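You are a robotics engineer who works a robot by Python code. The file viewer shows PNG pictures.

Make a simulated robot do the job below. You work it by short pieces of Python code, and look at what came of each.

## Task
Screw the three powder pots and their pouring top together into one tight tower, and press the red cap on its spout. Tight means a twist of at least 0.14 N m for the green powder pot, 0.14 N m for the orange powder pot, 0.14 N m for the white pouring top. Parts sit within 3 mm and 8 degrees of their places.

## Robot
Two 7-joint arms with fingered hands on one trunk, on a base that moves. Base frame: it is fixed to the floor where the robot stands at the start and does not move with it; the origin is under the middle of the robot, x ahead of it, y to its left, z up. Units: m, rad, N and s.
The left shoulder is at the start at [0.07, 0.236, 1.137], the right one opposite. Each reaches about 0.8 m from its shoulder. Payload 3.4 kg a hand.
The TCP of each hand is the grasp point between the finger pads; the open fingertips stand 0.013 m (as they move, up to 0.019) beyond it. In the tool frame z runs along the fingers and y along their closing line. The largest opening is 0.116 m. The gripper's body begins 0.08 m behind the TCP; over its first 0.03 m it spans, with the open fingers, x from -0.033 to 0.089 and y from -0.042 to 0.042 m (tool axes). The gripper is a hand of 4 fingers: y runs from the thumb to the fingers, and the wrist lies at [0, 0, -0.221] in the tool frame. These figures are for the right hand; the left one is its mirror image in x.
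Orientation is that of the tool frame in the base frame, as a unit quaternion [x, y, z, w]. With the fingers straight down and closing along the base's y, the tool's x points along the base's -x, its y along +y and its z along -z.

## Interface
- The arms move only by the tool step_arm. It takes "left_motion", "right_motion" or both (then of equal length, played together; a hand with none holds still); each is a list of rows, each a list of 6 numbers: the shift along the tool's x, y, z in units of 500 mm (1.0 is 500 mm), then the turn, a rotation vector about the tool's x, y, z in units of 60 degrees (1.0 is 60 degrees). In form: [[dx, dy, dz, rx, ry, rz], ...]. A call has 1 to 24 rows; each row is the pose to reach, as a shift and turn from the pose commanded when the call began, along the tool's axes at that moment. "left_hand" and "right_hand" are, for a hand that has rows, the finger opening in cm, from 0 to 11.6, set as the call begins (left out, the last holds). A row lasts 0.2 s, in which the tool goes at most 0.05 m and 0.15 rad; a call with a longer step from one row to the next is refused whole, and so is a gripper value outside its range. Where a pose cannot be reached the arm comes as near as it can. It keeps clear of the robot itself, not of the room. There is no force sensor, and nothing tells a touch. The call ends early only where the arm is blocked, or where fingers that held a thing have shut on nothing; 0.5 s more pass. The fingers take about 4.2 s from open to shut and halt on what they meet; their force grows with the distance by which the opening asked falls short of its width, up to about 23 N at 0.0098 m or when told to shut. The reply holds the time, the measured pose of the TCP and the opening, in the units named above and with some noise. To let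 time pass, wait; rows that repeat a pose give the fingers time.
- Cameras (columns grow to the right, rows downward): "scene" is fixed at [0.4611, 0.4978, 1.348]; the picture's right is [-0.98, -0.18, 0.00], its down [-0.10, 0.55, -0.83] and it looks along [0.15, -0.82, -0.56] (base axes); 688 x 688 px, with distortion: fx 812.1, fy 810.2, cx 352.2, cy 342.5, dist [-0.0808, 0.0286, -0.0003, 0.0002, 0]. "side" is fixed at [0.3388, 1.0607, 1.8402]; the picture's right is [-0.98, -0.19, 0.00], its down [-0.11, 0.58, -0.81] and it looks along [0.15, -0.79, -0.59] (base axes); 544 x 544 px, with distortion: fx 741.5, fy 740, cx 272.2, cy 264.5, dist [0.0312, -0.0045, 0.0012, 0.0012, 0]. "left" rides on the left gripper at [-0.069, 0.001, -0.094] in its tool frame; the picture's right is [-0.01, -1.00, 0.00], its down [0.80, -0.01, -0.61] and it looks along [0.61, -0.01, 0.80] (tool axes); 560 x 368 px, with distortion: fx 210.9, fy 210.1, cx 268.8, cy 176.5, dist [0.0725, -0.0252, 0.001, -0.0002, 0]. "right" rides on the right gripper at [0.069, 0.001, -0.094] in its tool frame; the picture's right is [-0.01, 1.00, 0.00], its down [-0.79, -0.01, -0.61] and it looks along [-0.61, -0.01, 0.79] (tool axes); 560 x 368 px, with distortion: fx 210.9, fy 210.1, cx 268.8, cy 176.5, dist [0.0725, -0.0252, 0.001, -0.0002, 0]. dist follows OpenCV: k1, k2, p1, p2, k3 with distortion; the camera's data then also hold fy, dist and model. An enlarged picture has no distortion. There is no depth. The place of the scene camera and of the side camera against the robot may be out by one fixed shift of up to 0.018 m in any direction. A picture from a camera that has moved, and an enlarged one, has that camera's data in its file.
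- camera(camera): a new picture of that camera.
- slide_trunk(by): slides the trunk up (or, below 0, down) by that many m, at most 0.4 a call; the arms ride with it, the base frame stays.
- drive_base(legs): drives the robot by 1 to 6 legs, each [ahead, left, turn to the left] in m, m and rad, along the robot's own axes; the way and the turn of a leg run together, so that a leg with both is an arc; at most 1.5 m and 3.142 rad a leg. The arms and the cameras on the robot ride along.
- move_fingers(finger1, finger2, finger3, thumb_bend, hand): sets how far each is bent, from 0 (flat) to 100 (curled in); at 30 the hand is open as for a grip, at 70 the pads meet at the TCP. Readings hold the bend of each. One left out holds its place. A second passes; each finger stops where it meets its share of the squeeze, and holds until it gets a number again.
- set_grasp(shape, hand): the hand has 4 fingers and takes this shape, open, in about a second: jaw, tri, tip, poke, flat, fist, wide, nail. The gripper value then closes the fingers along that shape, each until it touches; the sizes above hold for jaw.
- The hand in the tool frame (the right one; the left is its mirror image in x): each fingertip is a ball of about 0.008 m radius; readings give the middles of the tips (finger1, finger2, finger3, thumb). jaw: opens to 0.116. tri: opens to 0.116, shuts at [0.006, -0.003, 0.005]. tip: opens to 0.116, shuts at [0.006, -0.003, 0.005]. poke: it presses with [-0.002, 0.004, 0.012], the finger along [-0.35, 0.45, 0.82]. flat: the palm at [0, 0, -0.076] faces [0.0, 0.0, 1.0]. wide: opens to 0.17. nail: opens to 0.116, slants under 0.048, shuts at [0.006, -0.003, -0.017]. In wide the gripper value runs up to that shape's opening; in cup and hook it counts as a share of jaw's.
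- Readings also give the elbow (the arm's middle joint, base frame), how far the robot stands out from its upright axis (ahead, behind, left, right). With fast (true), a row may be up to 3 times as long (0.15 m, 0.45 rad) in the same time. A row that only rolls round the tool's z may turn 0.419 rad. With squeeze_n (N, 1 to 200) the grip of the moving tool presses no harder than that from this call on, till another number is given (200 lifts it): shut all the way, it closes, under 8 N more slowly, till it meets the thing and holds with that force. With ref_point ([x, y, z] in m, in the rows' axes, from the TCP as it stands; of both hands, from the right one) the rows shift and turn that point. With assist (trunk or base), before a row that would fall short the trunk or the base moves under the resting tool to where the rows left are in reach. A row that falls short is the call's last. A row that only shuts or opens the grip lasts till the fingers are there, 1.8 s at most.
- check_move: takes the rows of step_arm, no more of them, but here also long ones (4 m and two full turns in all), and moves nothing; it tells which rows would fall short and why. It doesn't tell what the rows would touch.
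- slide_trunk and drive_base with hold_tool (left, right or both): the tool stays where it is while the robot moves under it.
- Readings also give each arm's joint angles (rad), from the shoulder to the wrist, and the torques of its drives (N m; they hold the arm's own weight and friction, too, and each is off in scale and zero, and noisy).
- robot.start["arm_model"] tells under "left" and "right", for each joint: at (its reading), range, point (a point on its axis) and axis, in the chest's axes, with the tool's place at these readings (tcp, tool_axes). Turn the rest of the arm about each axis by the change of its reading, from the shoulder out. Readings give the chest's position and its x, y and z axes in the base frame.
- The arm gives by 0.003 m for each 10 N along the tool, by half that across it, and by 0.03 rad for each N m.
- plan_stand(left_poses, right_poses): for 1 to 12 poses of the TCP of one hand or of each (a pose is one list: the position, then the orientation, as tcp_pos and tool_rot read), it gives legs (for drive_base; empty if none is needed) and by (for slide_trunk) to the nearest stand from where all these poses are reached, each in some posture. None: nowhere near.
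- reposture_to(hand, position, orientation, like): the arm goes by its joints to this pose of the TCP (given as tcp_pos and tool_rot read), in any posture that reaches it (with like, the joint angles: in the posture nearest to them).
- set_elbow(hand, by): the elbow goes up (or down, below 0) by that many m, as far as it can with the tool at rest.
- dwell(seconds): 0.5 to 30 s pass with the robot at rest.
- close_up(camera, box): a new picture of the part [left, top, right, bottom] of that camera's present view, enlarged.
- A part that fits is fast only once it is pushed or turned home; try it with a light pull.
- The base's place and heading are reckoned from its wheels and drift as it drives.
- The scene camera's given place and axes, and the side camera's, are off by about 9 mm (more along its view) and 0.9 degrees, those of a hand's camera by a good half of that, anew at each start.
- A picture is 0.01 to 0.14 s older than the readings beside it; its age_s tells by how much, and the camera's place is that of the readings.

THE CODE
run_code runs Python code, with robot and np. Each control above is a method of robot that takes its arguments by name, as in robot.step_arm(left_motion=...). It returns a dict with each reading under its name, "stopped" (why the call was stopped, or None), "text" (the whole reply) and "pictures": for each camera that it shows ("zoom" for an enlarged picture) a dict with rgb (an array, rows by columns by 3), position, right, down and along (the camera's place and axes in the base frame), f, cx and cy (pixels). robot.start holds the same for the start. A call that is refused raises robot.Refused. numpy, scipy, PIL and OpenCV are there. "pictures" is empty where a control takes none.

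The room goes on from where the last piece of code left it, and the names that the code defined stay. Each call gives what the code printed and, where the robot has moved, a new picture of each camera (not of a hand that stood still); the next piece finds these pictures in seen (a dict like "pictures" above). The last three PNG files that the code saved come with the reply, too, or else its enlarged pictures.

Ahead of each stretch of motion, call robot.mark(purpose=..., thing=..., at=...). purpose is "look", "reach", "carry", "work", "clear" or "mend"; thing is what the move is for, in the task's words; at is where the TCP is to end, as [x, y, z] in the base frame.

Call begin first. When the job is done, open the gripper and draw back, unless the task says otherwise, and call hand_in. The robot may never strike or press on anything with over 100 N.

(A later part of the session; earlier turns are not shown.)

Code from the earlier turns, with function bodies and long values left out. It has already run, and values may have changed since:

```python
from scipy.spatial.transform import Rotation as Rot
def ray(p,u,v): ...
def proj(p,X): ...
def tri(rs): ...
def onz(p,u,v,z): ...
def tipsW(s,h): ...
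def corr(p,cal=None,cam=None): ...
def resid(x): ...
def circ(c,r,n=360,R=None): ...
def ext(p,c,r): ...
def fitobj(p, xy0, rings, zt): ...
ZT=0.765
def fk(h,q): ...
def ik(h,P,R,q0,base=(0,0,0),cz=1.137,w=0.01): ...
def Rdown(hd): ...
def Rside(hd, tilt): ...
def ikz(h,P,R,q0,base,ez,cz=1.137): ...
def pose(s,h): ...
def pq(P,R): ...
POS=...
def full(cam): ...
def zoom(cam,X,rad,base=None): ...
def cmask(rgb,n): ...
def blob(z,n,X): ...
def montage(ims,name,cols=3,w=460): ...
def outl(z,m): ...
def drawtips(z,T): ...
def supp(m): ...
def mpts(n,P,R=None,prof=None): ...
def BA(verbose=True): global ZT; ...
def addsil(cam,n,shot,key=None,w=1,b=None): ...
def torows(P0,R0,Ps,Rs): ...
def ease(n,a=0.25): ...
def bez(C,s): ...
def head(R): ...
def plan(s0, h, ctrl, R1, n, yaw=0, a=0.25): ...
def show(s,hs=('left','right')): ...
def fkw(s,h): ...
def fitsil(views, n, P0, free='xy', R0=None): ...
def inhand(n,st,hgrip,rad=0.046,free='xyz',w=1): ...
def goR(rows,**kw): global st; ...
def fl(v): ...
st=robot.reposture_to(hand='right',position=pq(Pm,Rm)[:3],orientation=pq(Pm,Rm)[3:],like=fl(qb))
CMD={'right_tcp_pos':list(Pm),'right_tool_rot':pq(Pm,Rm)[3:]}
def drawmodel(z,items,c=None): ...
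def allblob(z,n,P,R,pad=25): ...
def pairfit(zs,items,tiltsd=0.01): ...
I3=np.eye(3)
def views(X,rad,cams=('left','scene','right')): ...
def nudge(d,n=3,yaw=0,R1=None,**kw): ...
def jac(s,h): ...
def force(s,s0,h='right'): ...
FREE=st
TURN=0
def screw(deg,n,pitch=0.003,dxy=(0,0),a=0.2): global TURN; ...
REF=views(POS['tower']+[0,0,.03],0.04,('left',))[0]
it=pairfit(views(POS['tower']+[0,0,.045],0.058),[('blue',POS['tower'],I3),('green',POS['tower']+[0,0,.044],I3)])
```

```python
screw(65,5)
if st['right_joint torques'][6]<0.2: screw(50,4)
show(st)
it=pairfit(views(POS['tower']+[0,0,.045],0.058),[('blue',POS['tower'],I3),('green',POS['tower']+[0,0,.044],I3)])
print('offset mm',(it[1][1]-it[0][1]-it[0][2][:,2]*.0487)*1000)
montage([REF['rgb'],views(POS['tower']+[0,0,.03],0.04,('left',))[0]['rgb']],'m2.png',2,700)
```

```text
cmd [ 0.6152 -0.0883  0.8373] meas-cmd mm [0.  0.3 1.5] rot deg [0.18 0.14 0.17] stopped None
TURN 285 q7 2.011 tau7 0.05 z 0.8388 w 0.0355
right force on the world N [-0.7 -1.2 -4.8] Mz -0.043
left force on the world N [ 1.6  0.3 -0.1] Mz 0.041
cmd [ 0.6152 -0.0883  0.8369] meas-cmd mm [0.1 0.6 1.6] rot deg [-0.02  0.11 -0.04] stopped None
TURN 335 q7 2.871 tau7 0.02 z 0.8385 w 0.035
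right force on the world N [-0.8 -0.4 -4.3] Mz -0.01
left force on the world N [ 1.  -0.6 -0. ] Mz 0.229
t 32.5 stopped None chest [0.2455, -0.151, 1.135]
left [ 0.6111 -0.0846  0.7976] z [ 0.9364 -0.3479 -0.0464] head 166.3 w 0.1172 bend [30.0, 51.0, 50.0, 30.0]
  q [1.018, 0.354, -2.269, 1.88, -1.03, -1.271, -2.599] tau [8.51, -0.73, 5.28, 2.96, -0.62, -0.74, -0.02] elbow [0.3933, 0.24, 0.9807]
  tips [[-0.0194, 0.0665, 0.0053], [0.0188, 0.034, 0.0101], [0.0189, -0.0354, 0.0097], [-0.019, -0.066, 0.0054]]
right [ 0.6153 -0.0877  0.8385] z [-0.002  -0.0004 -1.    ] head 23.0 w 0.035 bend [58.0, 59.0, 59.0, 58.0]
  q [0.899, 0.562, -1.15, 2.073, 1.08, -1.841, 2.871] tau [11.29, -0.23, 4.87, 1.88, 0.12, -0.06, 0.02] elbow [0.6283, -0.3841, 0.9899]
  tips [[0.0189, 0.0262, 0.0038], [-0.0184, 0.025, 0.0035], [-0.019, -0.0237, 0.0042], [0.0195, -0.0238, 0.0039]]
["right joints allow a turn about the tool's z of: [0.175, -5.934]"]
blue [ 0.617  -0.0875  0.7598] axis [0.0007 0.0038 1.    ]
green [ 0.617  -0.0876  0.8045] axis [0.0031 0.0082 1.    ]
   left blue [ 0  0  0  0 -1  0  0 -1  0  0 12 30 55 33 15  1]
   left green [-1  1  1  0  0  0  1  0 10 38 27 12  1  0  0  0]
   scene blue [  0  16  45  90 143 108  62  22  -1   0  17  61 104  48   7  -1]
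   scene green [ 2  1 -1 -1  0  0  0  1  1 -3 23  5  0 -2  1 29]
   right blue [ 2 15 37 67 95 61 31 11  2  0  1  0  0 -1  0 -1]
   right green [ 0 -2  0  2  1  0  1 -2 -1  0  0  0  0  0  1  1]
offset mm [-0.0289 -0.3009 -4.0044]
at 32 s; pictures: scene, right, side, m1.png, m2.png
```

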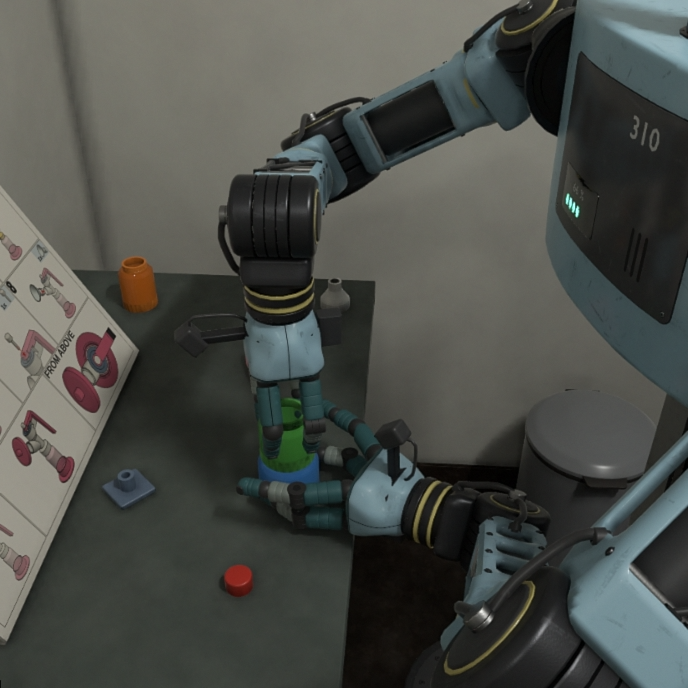

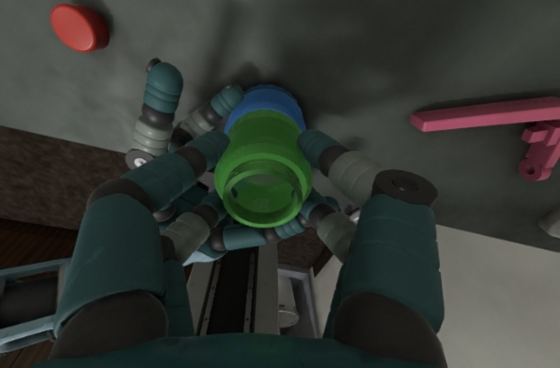

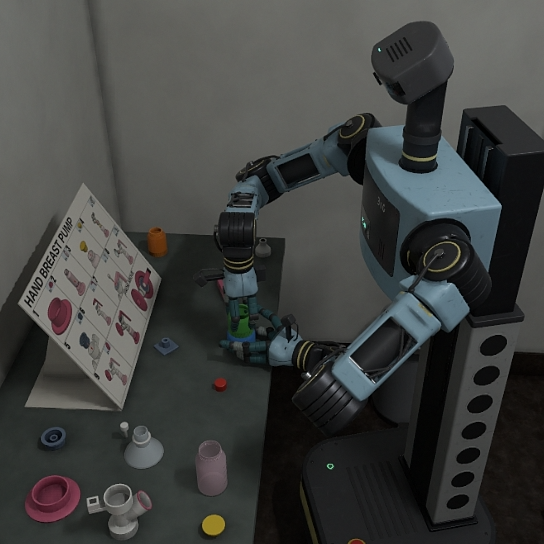

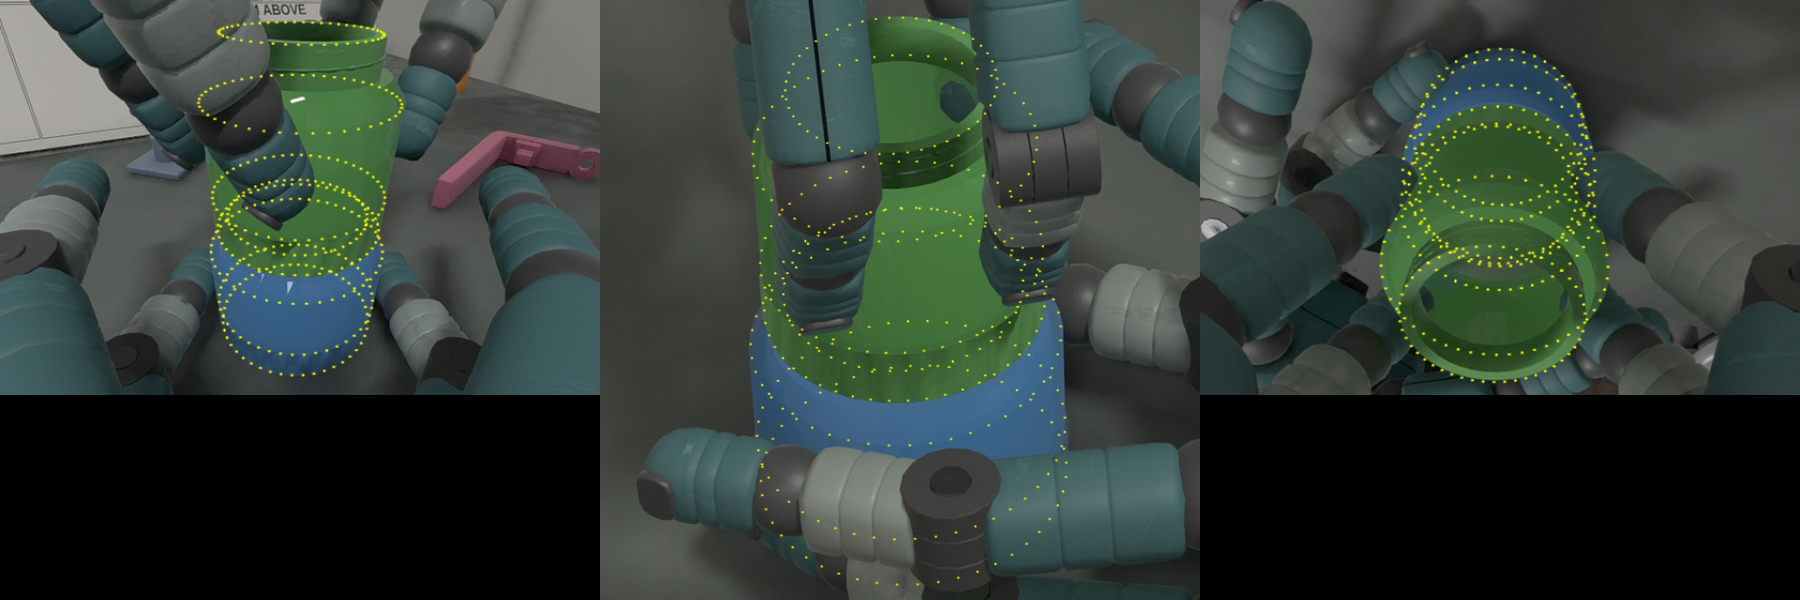

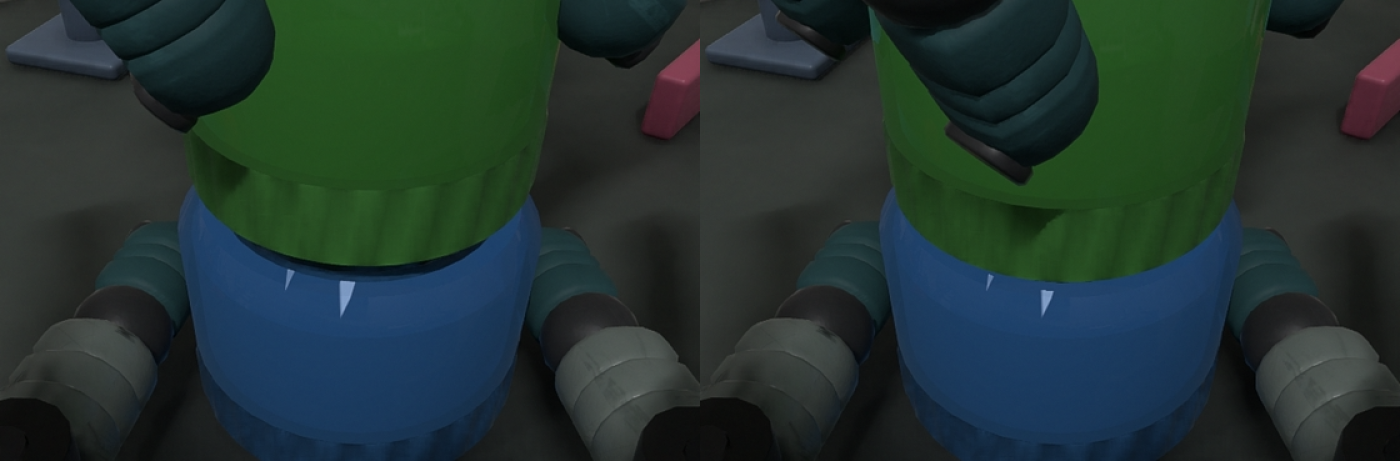

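```python
def rewind(deg,n,opening,dz=0.0012,dxy=(0,0)):
    R=pose(CMD,'right')[1];dl=R.T@np.r_[dxy,dz]
    rows=[[0.]*6]+[fl(np.r_[dl*t/0.5,0,0,-deg*t/60]) for t in ease(n,0.15)]
    goR(rows,right_hand=opening)
def grip(sq=15): goR([[0.]*6],right_hand=0,squeeze_n=sq)
robot.mark(purpose='work',thing='green powder pot',at=fl(pose(CMD,'right')[0]))
rewind(330,17,5.6,dxy=(0.0003,0.0003));show(st,['right'])
it=pairfit(views(POS['tower']+[0,0,.045],0.058),[('blue',POS['tower'],I3),('green',POS['tower']+[0,0,.044],I3)])
print('offset mm',(it[1][1]-it[0][1]-it[0][2][:,2]*.0487)*1000)
off,z,m=inhand('green',st,0.034)
```

```text
cmd [ 0.6155 -0.088   0.8381] meas-cmd mm [0.1 0.4 1.9] rot deg [-0.11  0.12  0.23] stopped None
t 37.5 stopped None chest [0.2454, -0.15, 1.1383]
right [ 0.6156 -0.0876  0.84  ] z [-0.0021 -0.0019 -1.    ] head -6.8 w 0.0564 bend [51.0, 51.0, 51.0, 50.0]
  q [1.389, 0.632, -1.637, 2.066, 1.36, -1.492, -2.763] tau [13.95, -0.24, 6.57, 0.83, 0.02, 0.03, -0.03] elbow [0.6634, -0.3856, 1.0929]
  tips [[0.0192, 0.0369, 0.0049], [-0.0184, 0.0359, 0.004], [-0.0198, -0.0358, 0.0053], [0.0188, -0.0375, 0.0044]]
["right joints allow a turn about the tool's z of: [5.934, -0.175]"]
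blue [ 0.6172 -0.0882  0.7598] axis [0.0023 0.0082 1.    ]
green [ 0.6174 -0.0882  0.8044] axis [-0.0007  0.0112  0.9999]
   left blue [-1  0  0 -1  0  0  0 -1 -1  0 12 30 54 33 14  0]
   left green [-2  0  1  0  0  0  1  1 -1  5  7  2 -1  1  3  1]
   scene blue [  0  16  45  89 144 108  61  22  -2   2  26  72  96  43   5  -1]
   scene green [ 1  1 -1 -1 -1 -1  0  0  0 -3  1 -1  9  0 -2 -6]
   right blue [ 0  5 22 49 78 45 17  2 -1 -1  0 -1  0 -1 -1 -1]
   right green [-2 -2  1  2  2  8 13 -1 -1  1  1  0  1  0  1  1]
offset mm [ 0.0285 -0.4221 -4.0999]
green [ 0.6185 -0.0892  0.8028] axis [0.0021 0.0019 1.    ] res [-2 -3  0  0 -1  4 12 -4 -3  0  0  0  0  0  1  1]
in tool [0.0031 0.0012 0.0372] axis [ 0. -0. -1.]
green [ 0.6185 -0.089   0.8049] axis [ 0.0859 -0.0241  0.996 ] res [ 3 -1  0 -1 -2  3 10 -3 -1  1  0  0  0  0  0  0]
in tool (tilt free) [0.0031 0.0009 0.0351] axis [ 0.0863  0.0159 -0.9961]
at 37 s; pictures: scene, right, side, m1.png
```

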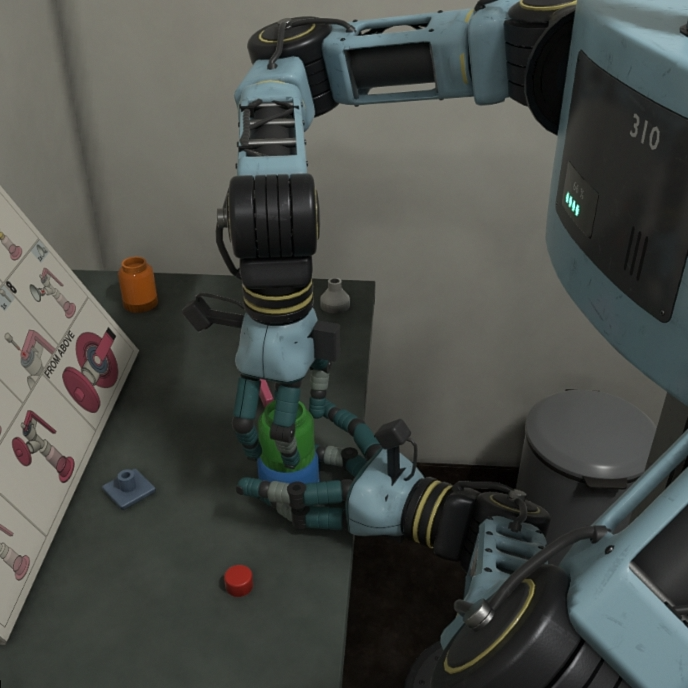

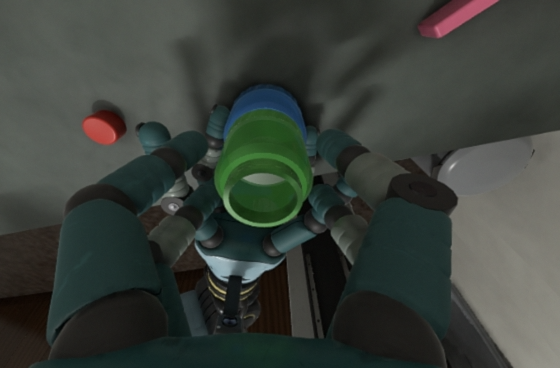

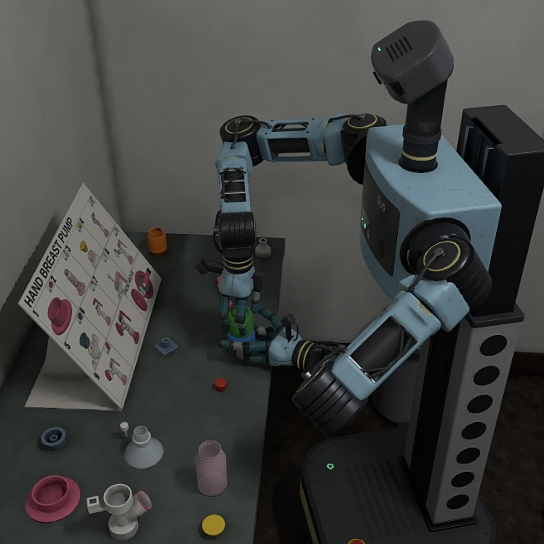

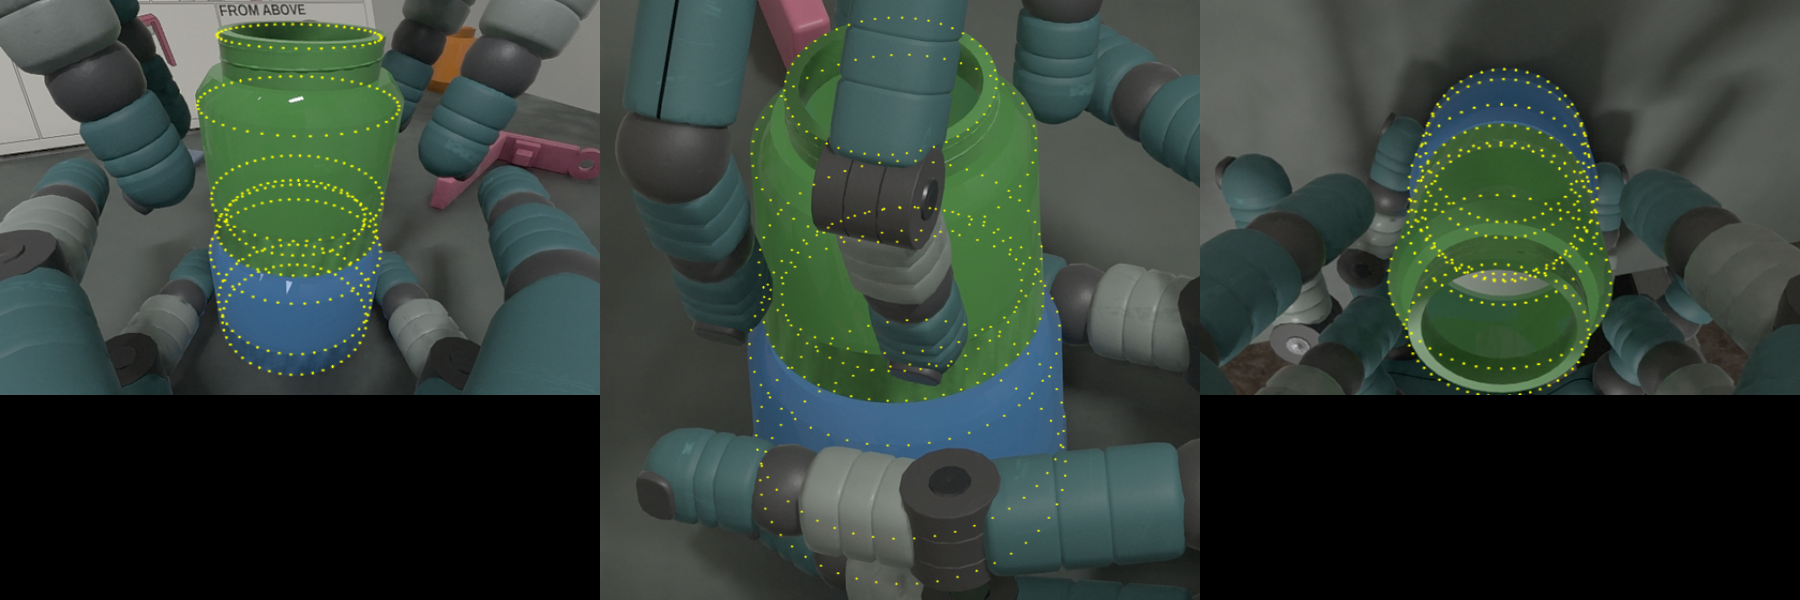

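```python
FREE=st
R=pose(CMD,'right')[1];row=fl(np.r_[R.T@[0.001,0,-0.0005]/0.5,0,0,0])
goR([row]*4,right_hand=0,squeeze_n=15);show(st,['right'])
def until_tight(steps,lim=0.12,**kw):
    for dg in steps:
        room=np.degrees(2.95-st['right_joint angles'][6]);dg=min(dg,room)
        if dg<8: print('wrist at its end');return False
        screw(dg,max(2,int(np.ceil(dg/15))),**kw)
        if st['stopped'] or st['right_joint torques'][6]>lim: return True
    return False
until_tight([60,60]);show(st)
it=pairfit(views(POS['tower']+[0,0,.045],0.058),[('blue',POS['tower'],I3),('green',POS['tower']+[0,0,.044],I3)])
print('offset mm',(it[1][1]-it[0][1]-it[0][2][:,2]*.0487)*1000)
montage([REF['rgb'],views(POS['tower']+[0,0,.03],0.04,('left',))[0]['rgb']],'m2.png',2,700)
```

```text
cmd [ 0.6165 -0.088   0.8376] meas-cmd mm [-0.7  0.3  2.1] rot deg [-0.34  0.02  0.12] stopped None
t 38.8 stopped None chest [0.2455, -0.15, 1.1383]
right [ 0.6158 -0.0877  0.8397] z [-0.0004 -0.006  -1.    ] head -6.9 w 0.0353 bend [58.0, 58.0, 58.0, 58.0]
  q [1.388, 0.632, -1.637, 2.066, 1.36, -1.492, -2.761] tau [13.55, -0.3, 6.72, 0.83, -0.09, 0.09, -0.01] elbow [0.6634, -0.3856, 1.0929]
  tips [[0.0196, 0.0254, 0.005], [-0.0184, 0.0253, 0.0044], [-0.0187, -0.0253, 0.0041], [0.0188, -0.0246, 0.0042]]
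["right joints allow a turn about the tool's z of: [5.934, -0.175]"]
cmd [ 0.6165 -0.088   0.8371] meas-cmd mm [0.4 1.2 1.2] rot deg [-0.13  0.22 -0.16] stopped None
TURN 395 q7 -1.724 tau7 0.02 z 0.8383 w 0.0353
right force on the world N [ 0.1  1.4 -1.5] Mz -0.046
left force on the world N [-0.7 -1.3 -0.4] Mz 0.114
cmd [ 0.6165 -0.088   0.8366] meas-cmd mm [-1.4  0.1  0.3] rot deg [ 0.05  0.15 -0.18] stopped None
TURN 455 q7 -0.689 tau7 0.04 z 0.8369 w 0.0353
right force on the world N [-0.5 -0.  -3.9] Mz -0.069
left force on the world N [ 0.5 -1.2 -0.3] Mz 0.298
t 41.7 stopped None chest [0.2456, -0.1513, 1.1374]
left [ 0.6112 -0.0847  0.7976] z [ 0.9364 -0.3479 -0.0464] head 166.3 w 0.1172 bend [30.0, 50.0, 51.0, 30.0]
  q [1.016, 0.353, -2.269, 1.876, -1.031, -1.271, -2.597] tau [9.05, -0.49, 5.08, 3.56, -0.56, -0.62, -0.04] elbow [0.3912, 0.2422, 0.9823]
  tips [[-0.0194, 0.0665, 0.0053], [0.0195, 0.0351, 0.011], [0.0189, -0.0354, 0.0097], [-0.019, -0.066, 0.0054]]
right [ 0.6151 -0.0879  0.8369] z [-0.0027  0.0009 -1.    ] head -127.2 w 0.0353 bend [58.0, 59.0, 59.0, 58.0]
  q [1.248, 0.635, -1.503, 2.068, 1.283, -1.583, -0.689] tau [12.19, 0.44, 5.72, 1.3, 0.12, 0.06, 0.04] elbow [0.6579, -0.3891, 1.0625]
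  tips [[0.0194, 0.0249, 0.0049], [-0.0184, 0.0253, 0.0044], [-0.0187, -0.0253, 0.0041], [0.0188, -0.0246, 0.0042]]
["right joints allow a turn about the tool's z of: [3.84, -2.269]"]
blue [ 0.6164 -0.087   0.7598] axis [0.0032 0.0067 1.    ]
green [ 0.6169 -0.0872  0.8029] axis [-0.0127 -0.006   0.9999]
   left blue [-1  0  0 -1  0  0  0 -1 -1  1 14 32 56 34 15  1]
   left green [19  1  1  1  1  0  1  0  3  6  5  2 -1 26 61 62]
   scene blue [  0  16  47  91 145 111  62  22  -1   0  16  60  97  43   6  -1]
   scene green [-1  0  0 -1 -1 -1  1  2 -3 -5  0 -1  5 36  9 -2]
   right blue [ 4 17 39 68 97 64 33 12  1 -3 -1  9  2  0  0  0]
   right green [ 0 -3  0  1  3  2  1 -1  0  0  0  0  0  0  0  0]
offset mm [ 0.3404 -0.5212 -5.5775]
at 42 s; pictures: scene, right, side, m1.png, m2.png
```

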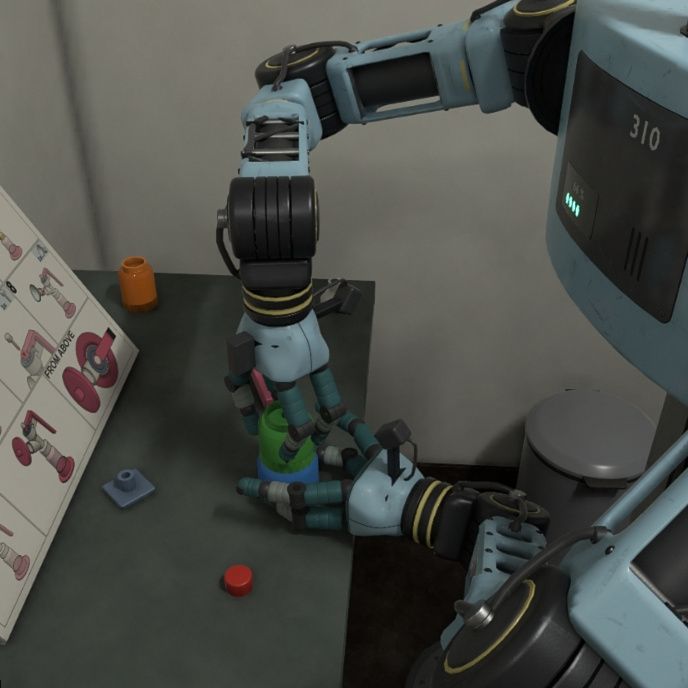

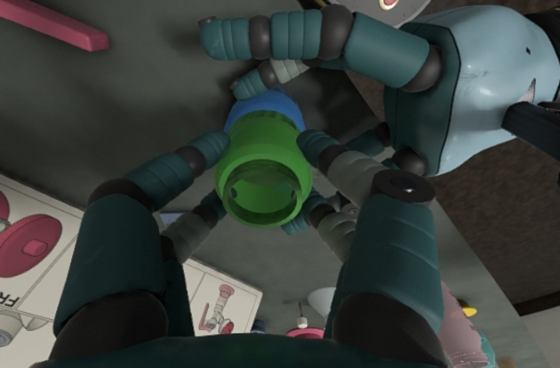

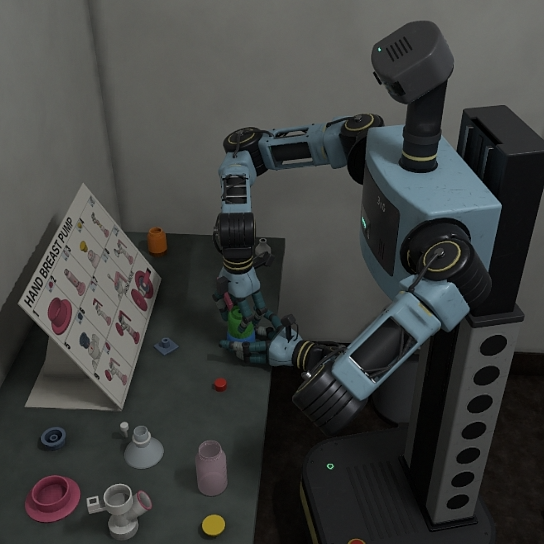

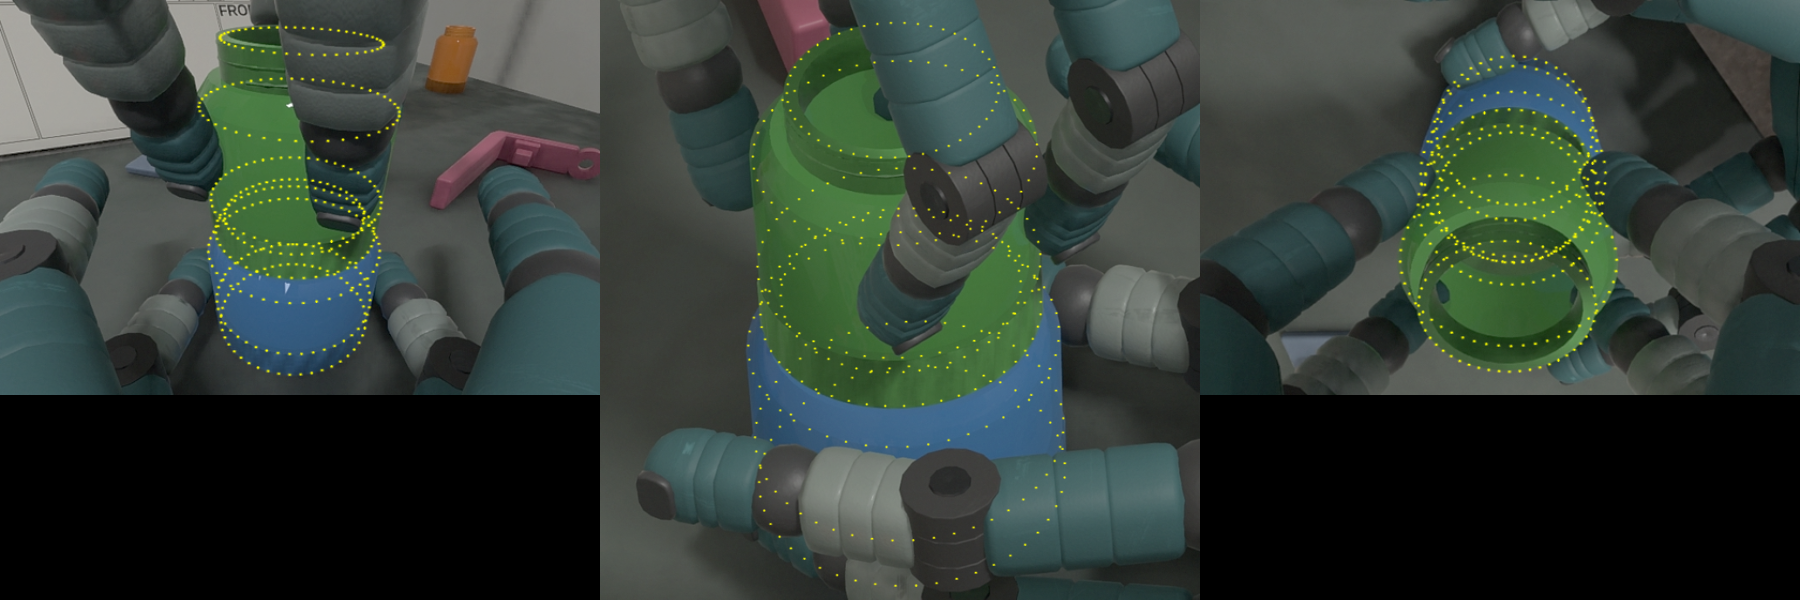

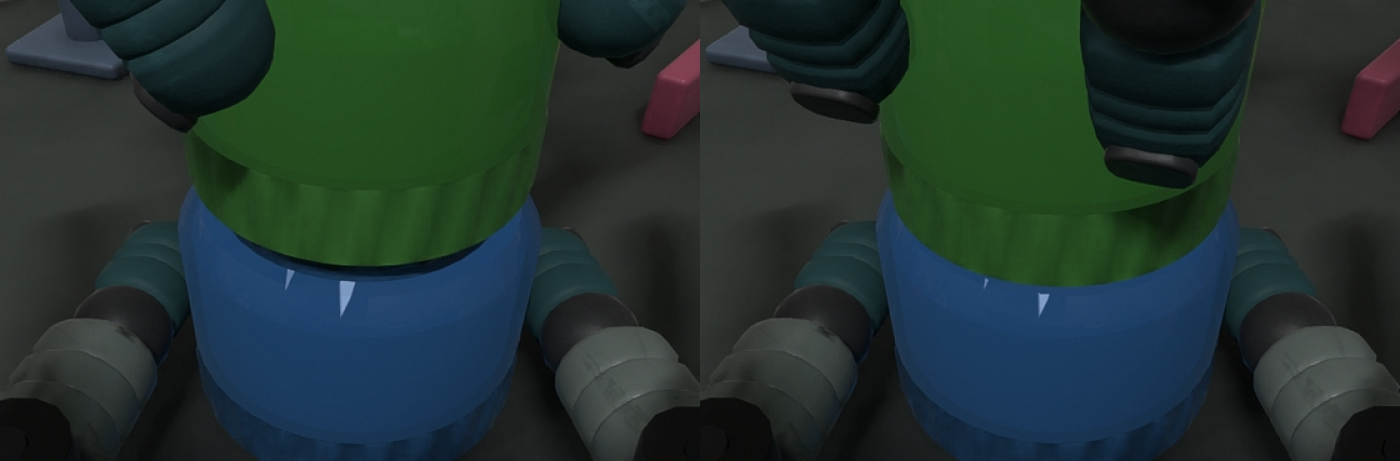

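```python
print(until_tight([55,50,50,50]));show(st)
it=pairfit(views(POS['tower']+[0,0,.045],0.058),[('blue',POS['tower'],I3),('green',POS['tower']+[0,0,.042],I3)])
print('offset mm',(it[1][1]-it[0][1]-it[0][2][:,2]*.0487)*1000)
montage([REF['rgb'],views(POS['tower']+[0,0,.03],0.04,('left',))[0]['rgb']],'m2.png',2,700)
```

```text
cmd [ 0.6165 -0.088   0.8361] meas-cmd mm [-0.5 -0.5  1.2] rot deg [ 0.12  0.11 -0.06] stopped None
TURN 510 q7 0.251 tau7 0.0 z 0.8373 w 0.0353
right force on the world N [-0.4 -0.5 -3.9] Mz -0.03
left force on the world N [ 0.3 -0.2 -0.1] Mz 0.194
cmd [ 0.6165 -0.088   0.8357] meas-cmd mm [-0.5 -0.9  0.3] rot deg [ 0.1  -0.05  0.15] stopped None
TURN 560 q7 1.098 tau7 0.01 z 0.836 w 0.0353
right force on the world N [-0.4  0.2 -3.7] Mz -0.037
left force on the world N [-0.1 -1.9  0.1] Mz 0.379
cmd [ 0.6165 -0.088   0.8353] meas-cmd mm [-0.9 -1.   0.3] rot deg [0.11 0.23 0.07] stopped None
TURN 610 q7 1.946 tau7 -0.02 z 0.8356 w 0.0353
right force on the world N [-1.3  0.  -4.6] Mz -0.004
left force on the world N [ 0.1 -0.9 -0.2] Mz 0.327
cmd [ 0.6165 -0.088   0.8348] meas-cmd mm [ 0.7  0.3 -0.5] rot deg [ 0.06  0.25 -0.23] stopped None
TURN 660 q7 2.782 tau7 0.03 z 0.8343 w 0.0353
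right force on the world N [-0.2 -0.1 -4.4] Mz -0.049
left force on the world N [-0.8 -0.2 -0.1] Mz 0.186
False
t 47.4 stopped None chest [0.2455, -0.1512, 1.1373]
left [ 0.6112 -0.0846  0.7976] z [ 0.9359 -0.349  -0.048 ] head 164.7 w 0.1172 bend [30.0, 51.0, 51.0, 30.0]
  q [1.016, 0.353, -2.269, 1.876, -1.03, -1.271, -2.597] tau [8.53, -0.22, 4.75, 3.41, -0.6, -0.62, -0.03] elbow [0.3937, 0.2447, 0.9815]
  tips [[-0.0194, 0.0665, 0.0053], [0.0195, 0.0351, 0.011], [0.0189, -0.0354, 0.0097], [-0.019, -0.066, 0.0054]]
right [ 0.6172 -0.0877  0.8343] z [-0.0044  0.001  -1.    ] head 27.8 w 0.0353 bend [58.0, 59.0, 59.0, 58.0]
  q [0.899, 0.567, -1.159, 2.066, 1.079, -1.826, 2.782] tau [11.81, -0.19, 5.14, 1.93, -0.02, -0.01, 0.03] elbow [0.6245, -0.3862, 0.9952]
  tips [[0.0194, 0.0254, 0.0038], [-0.0184, 0.0253, 0.0044], [-0.0187, -0.0253, 0.0041], [0.0188, -0.0246, 0.0042]]
["right joints allow a turn about the tool's z of: [0.349, -5.934]"]
blue [ 0.6173 -0.0868  0.7599] axis [0.0021 0.0017 1.    ]
green [ 0.6175 -0.0871  0.802 ] axis [0.0024 0.0038 1.    ]
   left blue [ 0  0  0  0  0  0  0 -1  0  0 13 31 56 34 15  1]
   left green [-1  1  1  0  0  0  1  1  8 33 35 16  0  0  0  0]
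   scene blue [ -1  17  47  91 145 111  64  23  -1   0  16  59 111  53  10  -1]
   scene green [ 1  0 -1 -1 -1 -1  0  1 -1 -2 16 10 -1 -1 -1 18]
   right blue [  2  17  41  73 100  67  35  14   3   0   3   0   0  -1   0  -1]
   right green [ 0 -2 -1  1  0  0  1 -2 -2  1  1  0  0  0  0  1]
offset mm [ 0.1085 -0.3585 -6.6573]
at 47 s; pictures: scene, right, side, m1.png, m2.png
```

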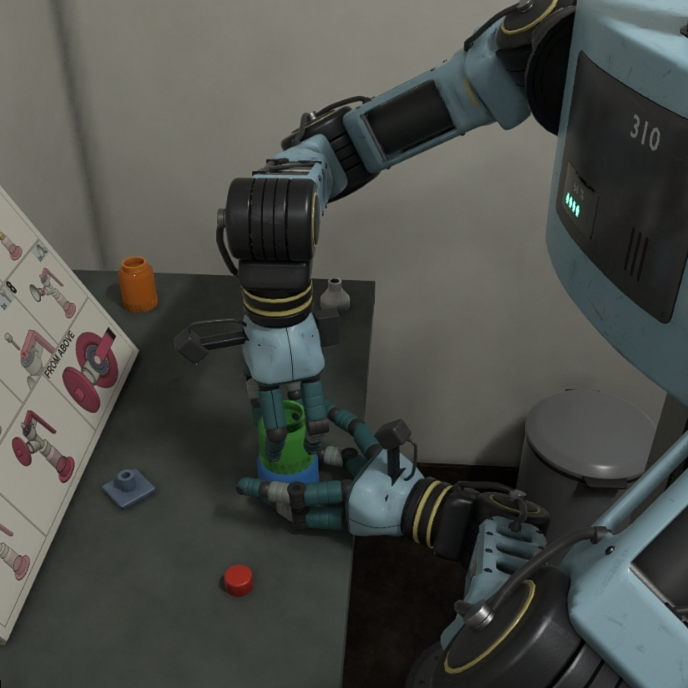

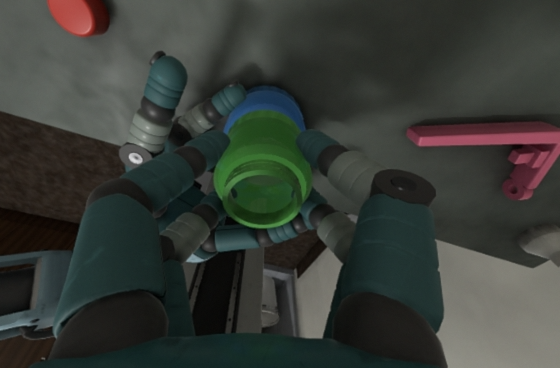

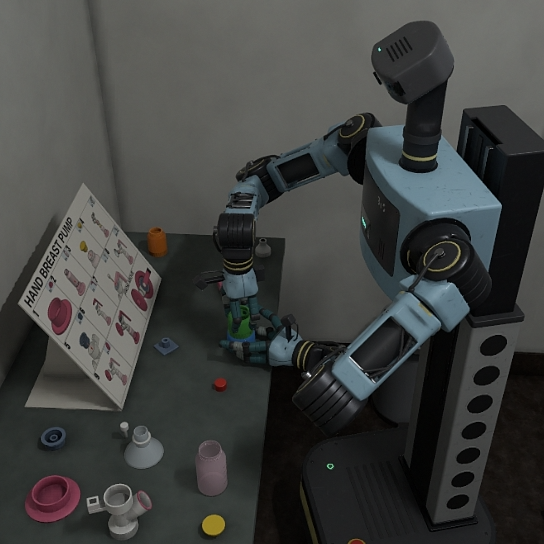

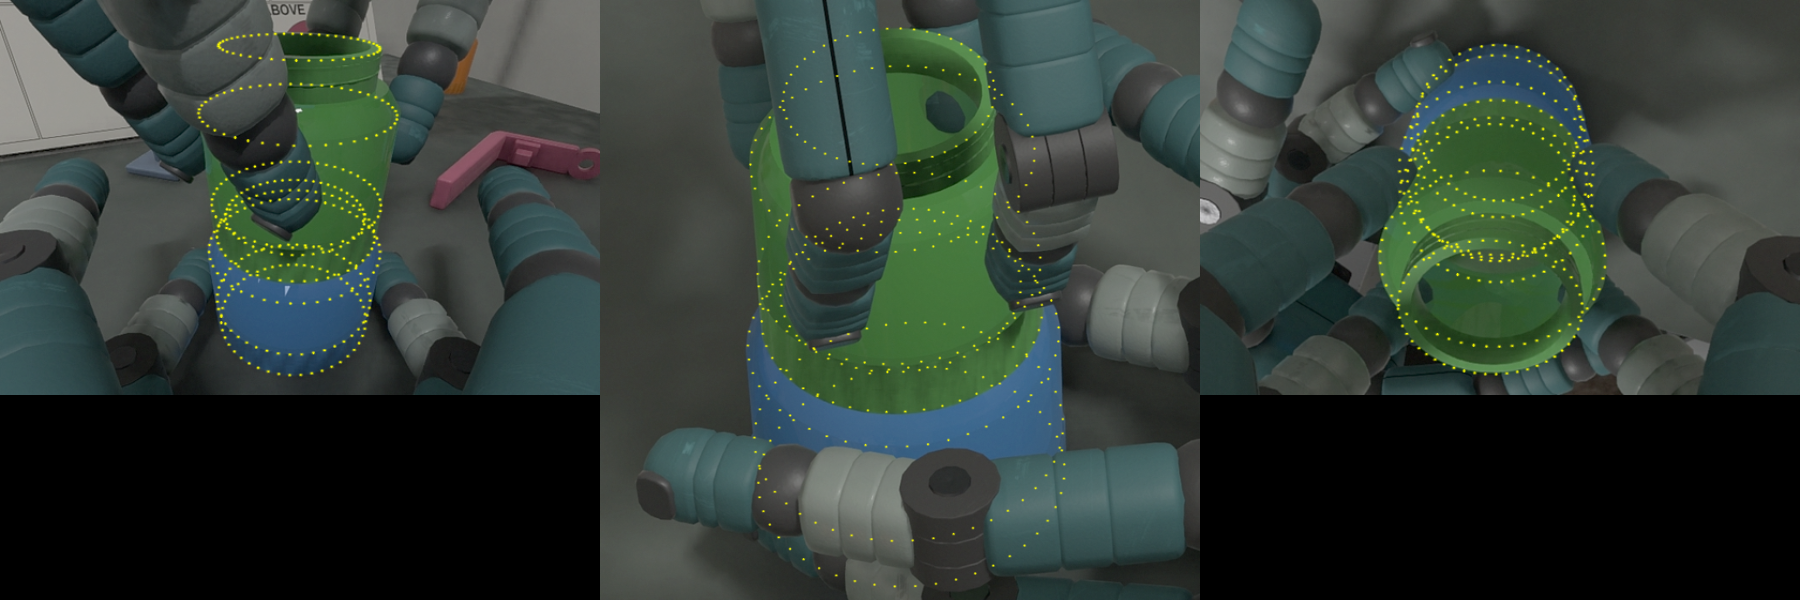

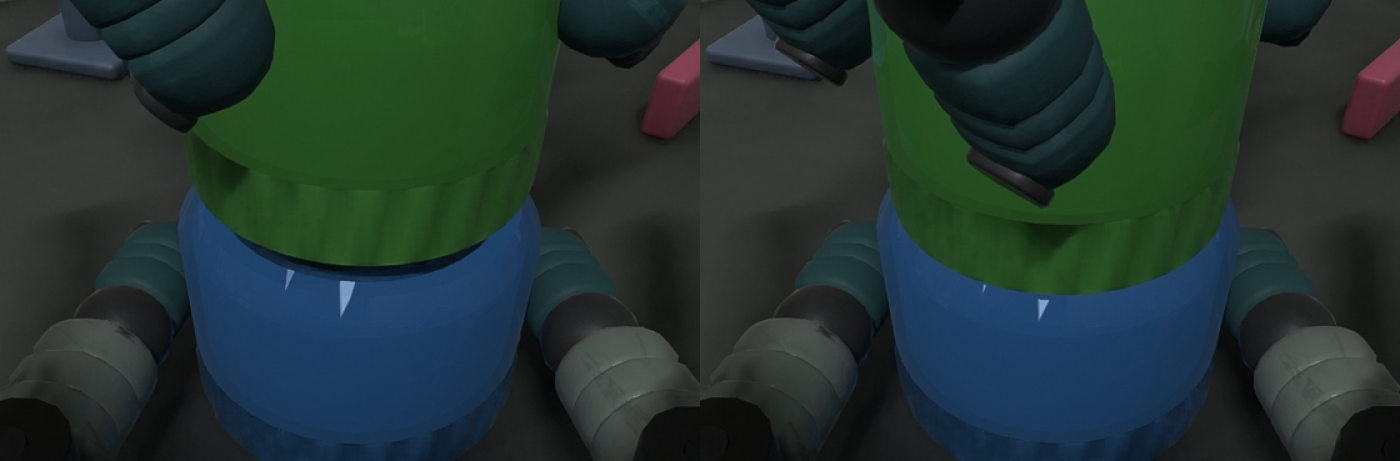

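```python
rewind(240,13,5.6,dz=0.0012)
FREE=st
grip(15);show(st,['right'])
print(until_tight([45,40,40,40,40,40]));show(st)
it=pairfit(views(POS['tower']+[0,0,.045],0.058),[('blue',POS['tower'],I3),('green',POS['tower']+[0,0,.042],I3)])
print('offset mm',(it[1][1]-it[0][1]-it[0][2][:,2]*.0487)*1000)
montage([REF['rgb'],views(POS['tower']+[0,0,.03],0.04,('left',))[0]['rgb']],'m2.png',2,700)
```

```text
cmd [ 0.6165 -0.088   0.836 ] meas-cmd mm [ 0.2 -1.   0.8] rot deg [ 0.24 -0.09  0.06] stopped None
cmd [ 0.6165 -0.088   0.836 ] meas-cmd mm [ 0.1 -0.8  0.5] rot deg [ 0.24 -0.09 -0.11] stopped None
t 53.4 stopped None chest [0.2457, -0.1513, 1.1369]
right [ 0.6166 -0.0888  0.8365] z [ 0.0015  0.0042 -1.    ] head -92.1 w 0.0361 bend [58.0, 58.0, 58.0, 58.0]
  q [1.299, 0.642, -1.553, 2.073, 1.306, -1.545, -1.292] tau [13.99, 0.55, 6.73, 1.11, -0.07, -0.06, -0.01] elbow [0.6609, -0.3911, 1.0708]
  tips [[0.0195, 0.0246, 0.0044], [-0.0191, 0.0244, 0.0045], [-0.0197, -0.025, 0.0039], [0.0193, -0.0242, 0.0039]]
["right joints allow a turn about the tool's z of: [4.538, -1.745]"]
cmd [ 0.6165 -0.088   0.8357] meas-cmd mm [-2.8 -0.   0. ] rot deg [0.06 0.15 0.18] stopped None
TURN 705 q7 -0.525 tau7 0.06 z 0.8357 w 0.0361
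right force on the world N [-1.2 -0.1 -2.7] Mz -0.102
left force on the world N [ 0.1  1.1 -0.3] Mz -0.132
cmd [ 0.6165 -0.088   0.8353] meas-cmd mm [-1.6  1.5  0.8] rot deg [0.23 0.12 0.32] stopped None
TURN 745 q7 0.164 tau7 0.21 z 0.8361 w 0.0365
right force on the world N [ 2.6 -0.7 -6.7] Mz -0.247
left force on the world N [-4.9  0.1 -0.1] Mz 0.482
True
t 55.8 stopped None chest [0.2455, -0.1511, 1.1375]
left [ 0.6123 -0.085   0.7986] z [ 0.935  -0.3519 -0.0439] head 164.2 w 0.1172 bend [30.0, 51.0, 51.0, 30.0]
  q [1.019, 0.353, -2.269, 1.871, -1.035, -1.265, -2.59] tau [7.21, -0.65, 3.65, 3.84, -0.59, -0.61, 0.04] elbow [0.3928, 0.2419, 0.9841]
  tips [[-0.0194, 0.0665, 0.0053], [0.0195, 0.0351, 0.011], [0.0189, -0.0335, 0.0101], [-0.019, -0.066, 0.0054]]
right [ 0.6149 -0.0865  0.8361] z [-0.0021  0.0039 -1.    ] head -176.7 w 0.0365 bend [59.0, 58.0, 59.0, 57.0]
  q [1.18, 0.628, -1.438, 2.07, 1.244, -1.625, 0.164] tau [11.88, 1.48, 5.24, 0.15, -0.57, -0.32, 0.21] elbow [0.6528, -0.3913, 1.0495]
  tips [[0.0195, 0.0246, 0.0044], [-0.0191, 0.0244, 0.0045], [-0.0197, -0.025, 0.0039], [0.0184, -0.0243, 0.0045]]
["right joints allow a turn about the tool's z of: [2.967, -3.142]"]
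blue [ 0.6147 -0.0845  0.76  ] axis [ 0.007  -0.0013  1.    ]
green [ 0.6155 -0.0848  0.8015] axis [-0.0008 -0.0192  0.9998]
   left blue [ 0  0  0  0  0  0  0 -1  0  1 14 32 58 34 15  0]
   left green [ 1  1  1  0 -1 -1  0  1 14  8 11  6  4 -2 -1  0]
   scene blue [  0  20  54 102 155 115  68  25  -1   0  20  68  93  40   4  -1]
   scene green [ 0  0  0 -1 -1 -1  1  2 12  7 -1 -1  0 15  9 -1]
   right blue [ 3 17 39 71 97 63 31 11  0  0  1  0  0  0  0 -1]
   right green [-2 -5  0  1  1  1 -1 -1  0  1  0  0  0  0  0  1]
offset mm [ 0.4706 -0.262  -7.2247]
at 56 s; pictures: scene, right, side, m1.png, m2.png
```

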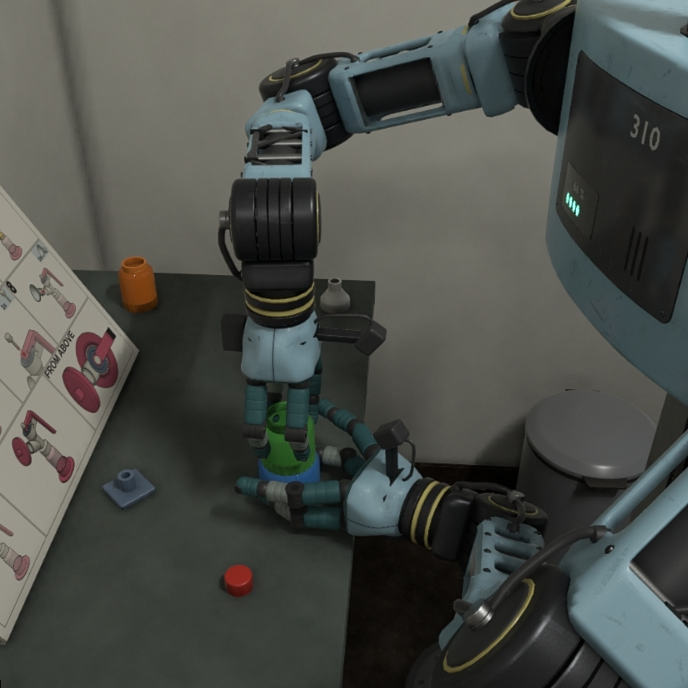

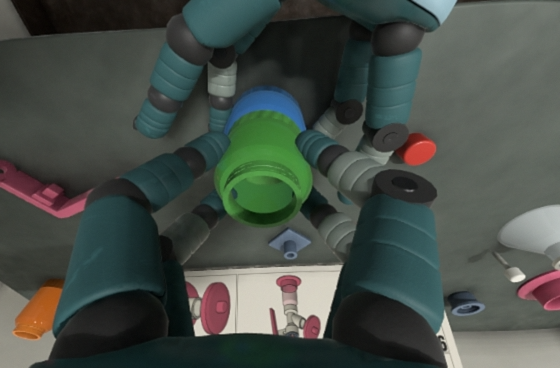

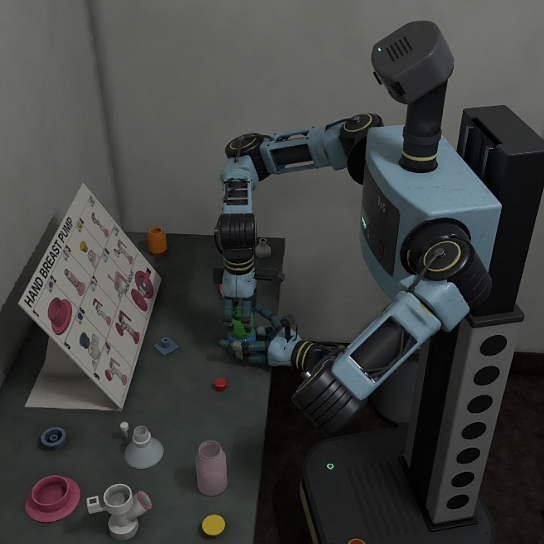

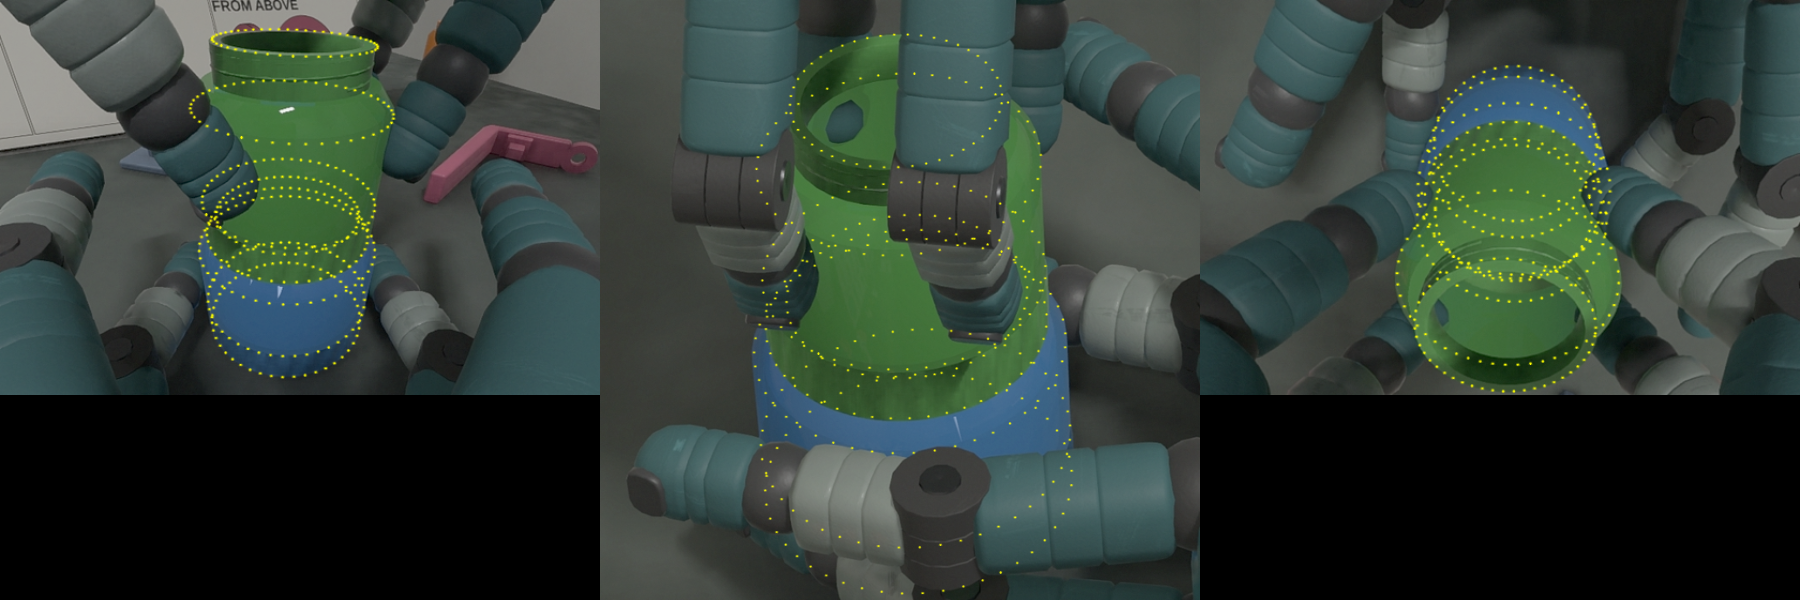

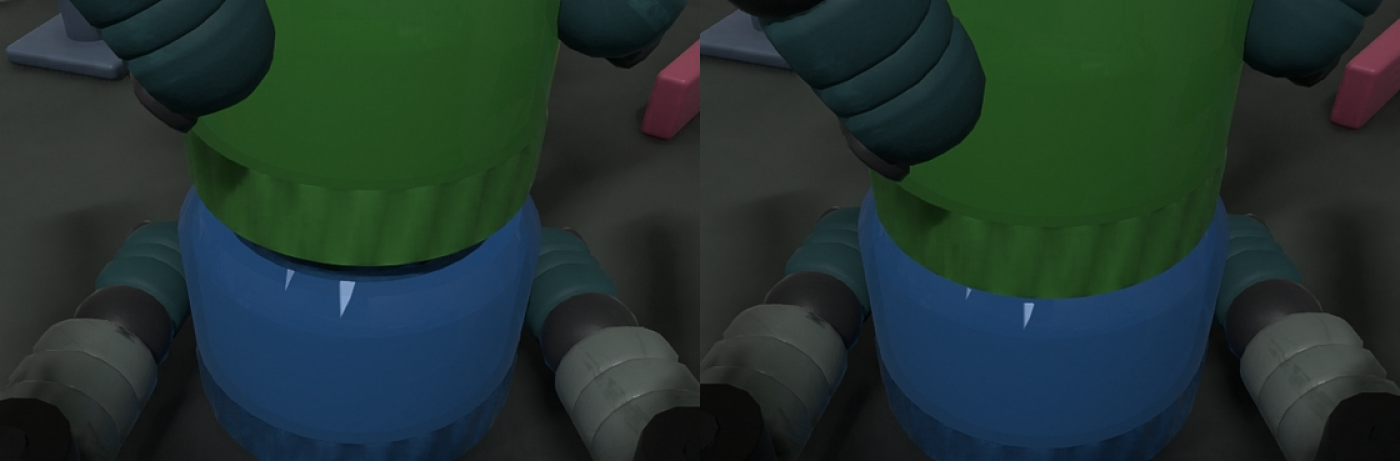

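```python
for i in range(2):
    s_=robot.dwell(seconds=0.5);print(s_['t'],s_['right_joint torques'],s_['left_joint torques'],s_['left_fingertips']);force(s_,FREE);force(s_,FREE,'left')
st=s_
Pl,Rl=pose(st,'left');z2=zoom('left',it[0][1]+[0,0,.03],0.05);m2=allblob(z2,'blue',it[0][1],I3);w=np.ones(16);w[10:15]=0
Pb,_=fitsil([(z2,m2,w)],'blue',np.r_[it[0][1][:2],ZT],'xyz');print(Rl.T@(Pb+[0,0,.02]-Pl))
```

```text
56.3 [12.37, 1.65, 4.95, 0.35, -0.51, -0.36, 0.19] [7.25, -0.3, 3.8, 4.06, -0.52, -0.6, 0.0] [[-0.0194, 0.0665, 0.0053], [0.0195, 0.0351, 0.011], [0.0189, -0.0335, 0.0101], [-0.019, -0.066, 0.0054]]
right force on the world N [ 2.4 -1.  -6.1] Mz -0.227
left force on the world N [-4.8  0.5 -0.4] Mz 0.413
56.8 [12.38, 1.56, 4.94, 0.35, -0.5, -0.36, 0.19] [7.51, 0.07, 3.8, 4.24, -0.56, -0.64, -0.04] [[-0.0194, 0.0665, 0.0053], [0.0195, 0.0351, 0.011], [0.0189, -0.0335, 0.0101], [-0.019, -0.066, 0.0054]]
right force on the world N [ 2.3 -1.  -6. ] Mz -0.226
left force on the world N [-5.   1.7 -0. ] Mz 0.191
blue [ 0.6149 -0.0848  0.76  ] axis [0. 0. 1.] res [ 0  0  0  0  0  0  0 -1  0  0  0  0  0  0  0  0]
[0.0185 0.0012 0.0032]
at 57 s; pictures: scene, side, 186_zoom.png
```

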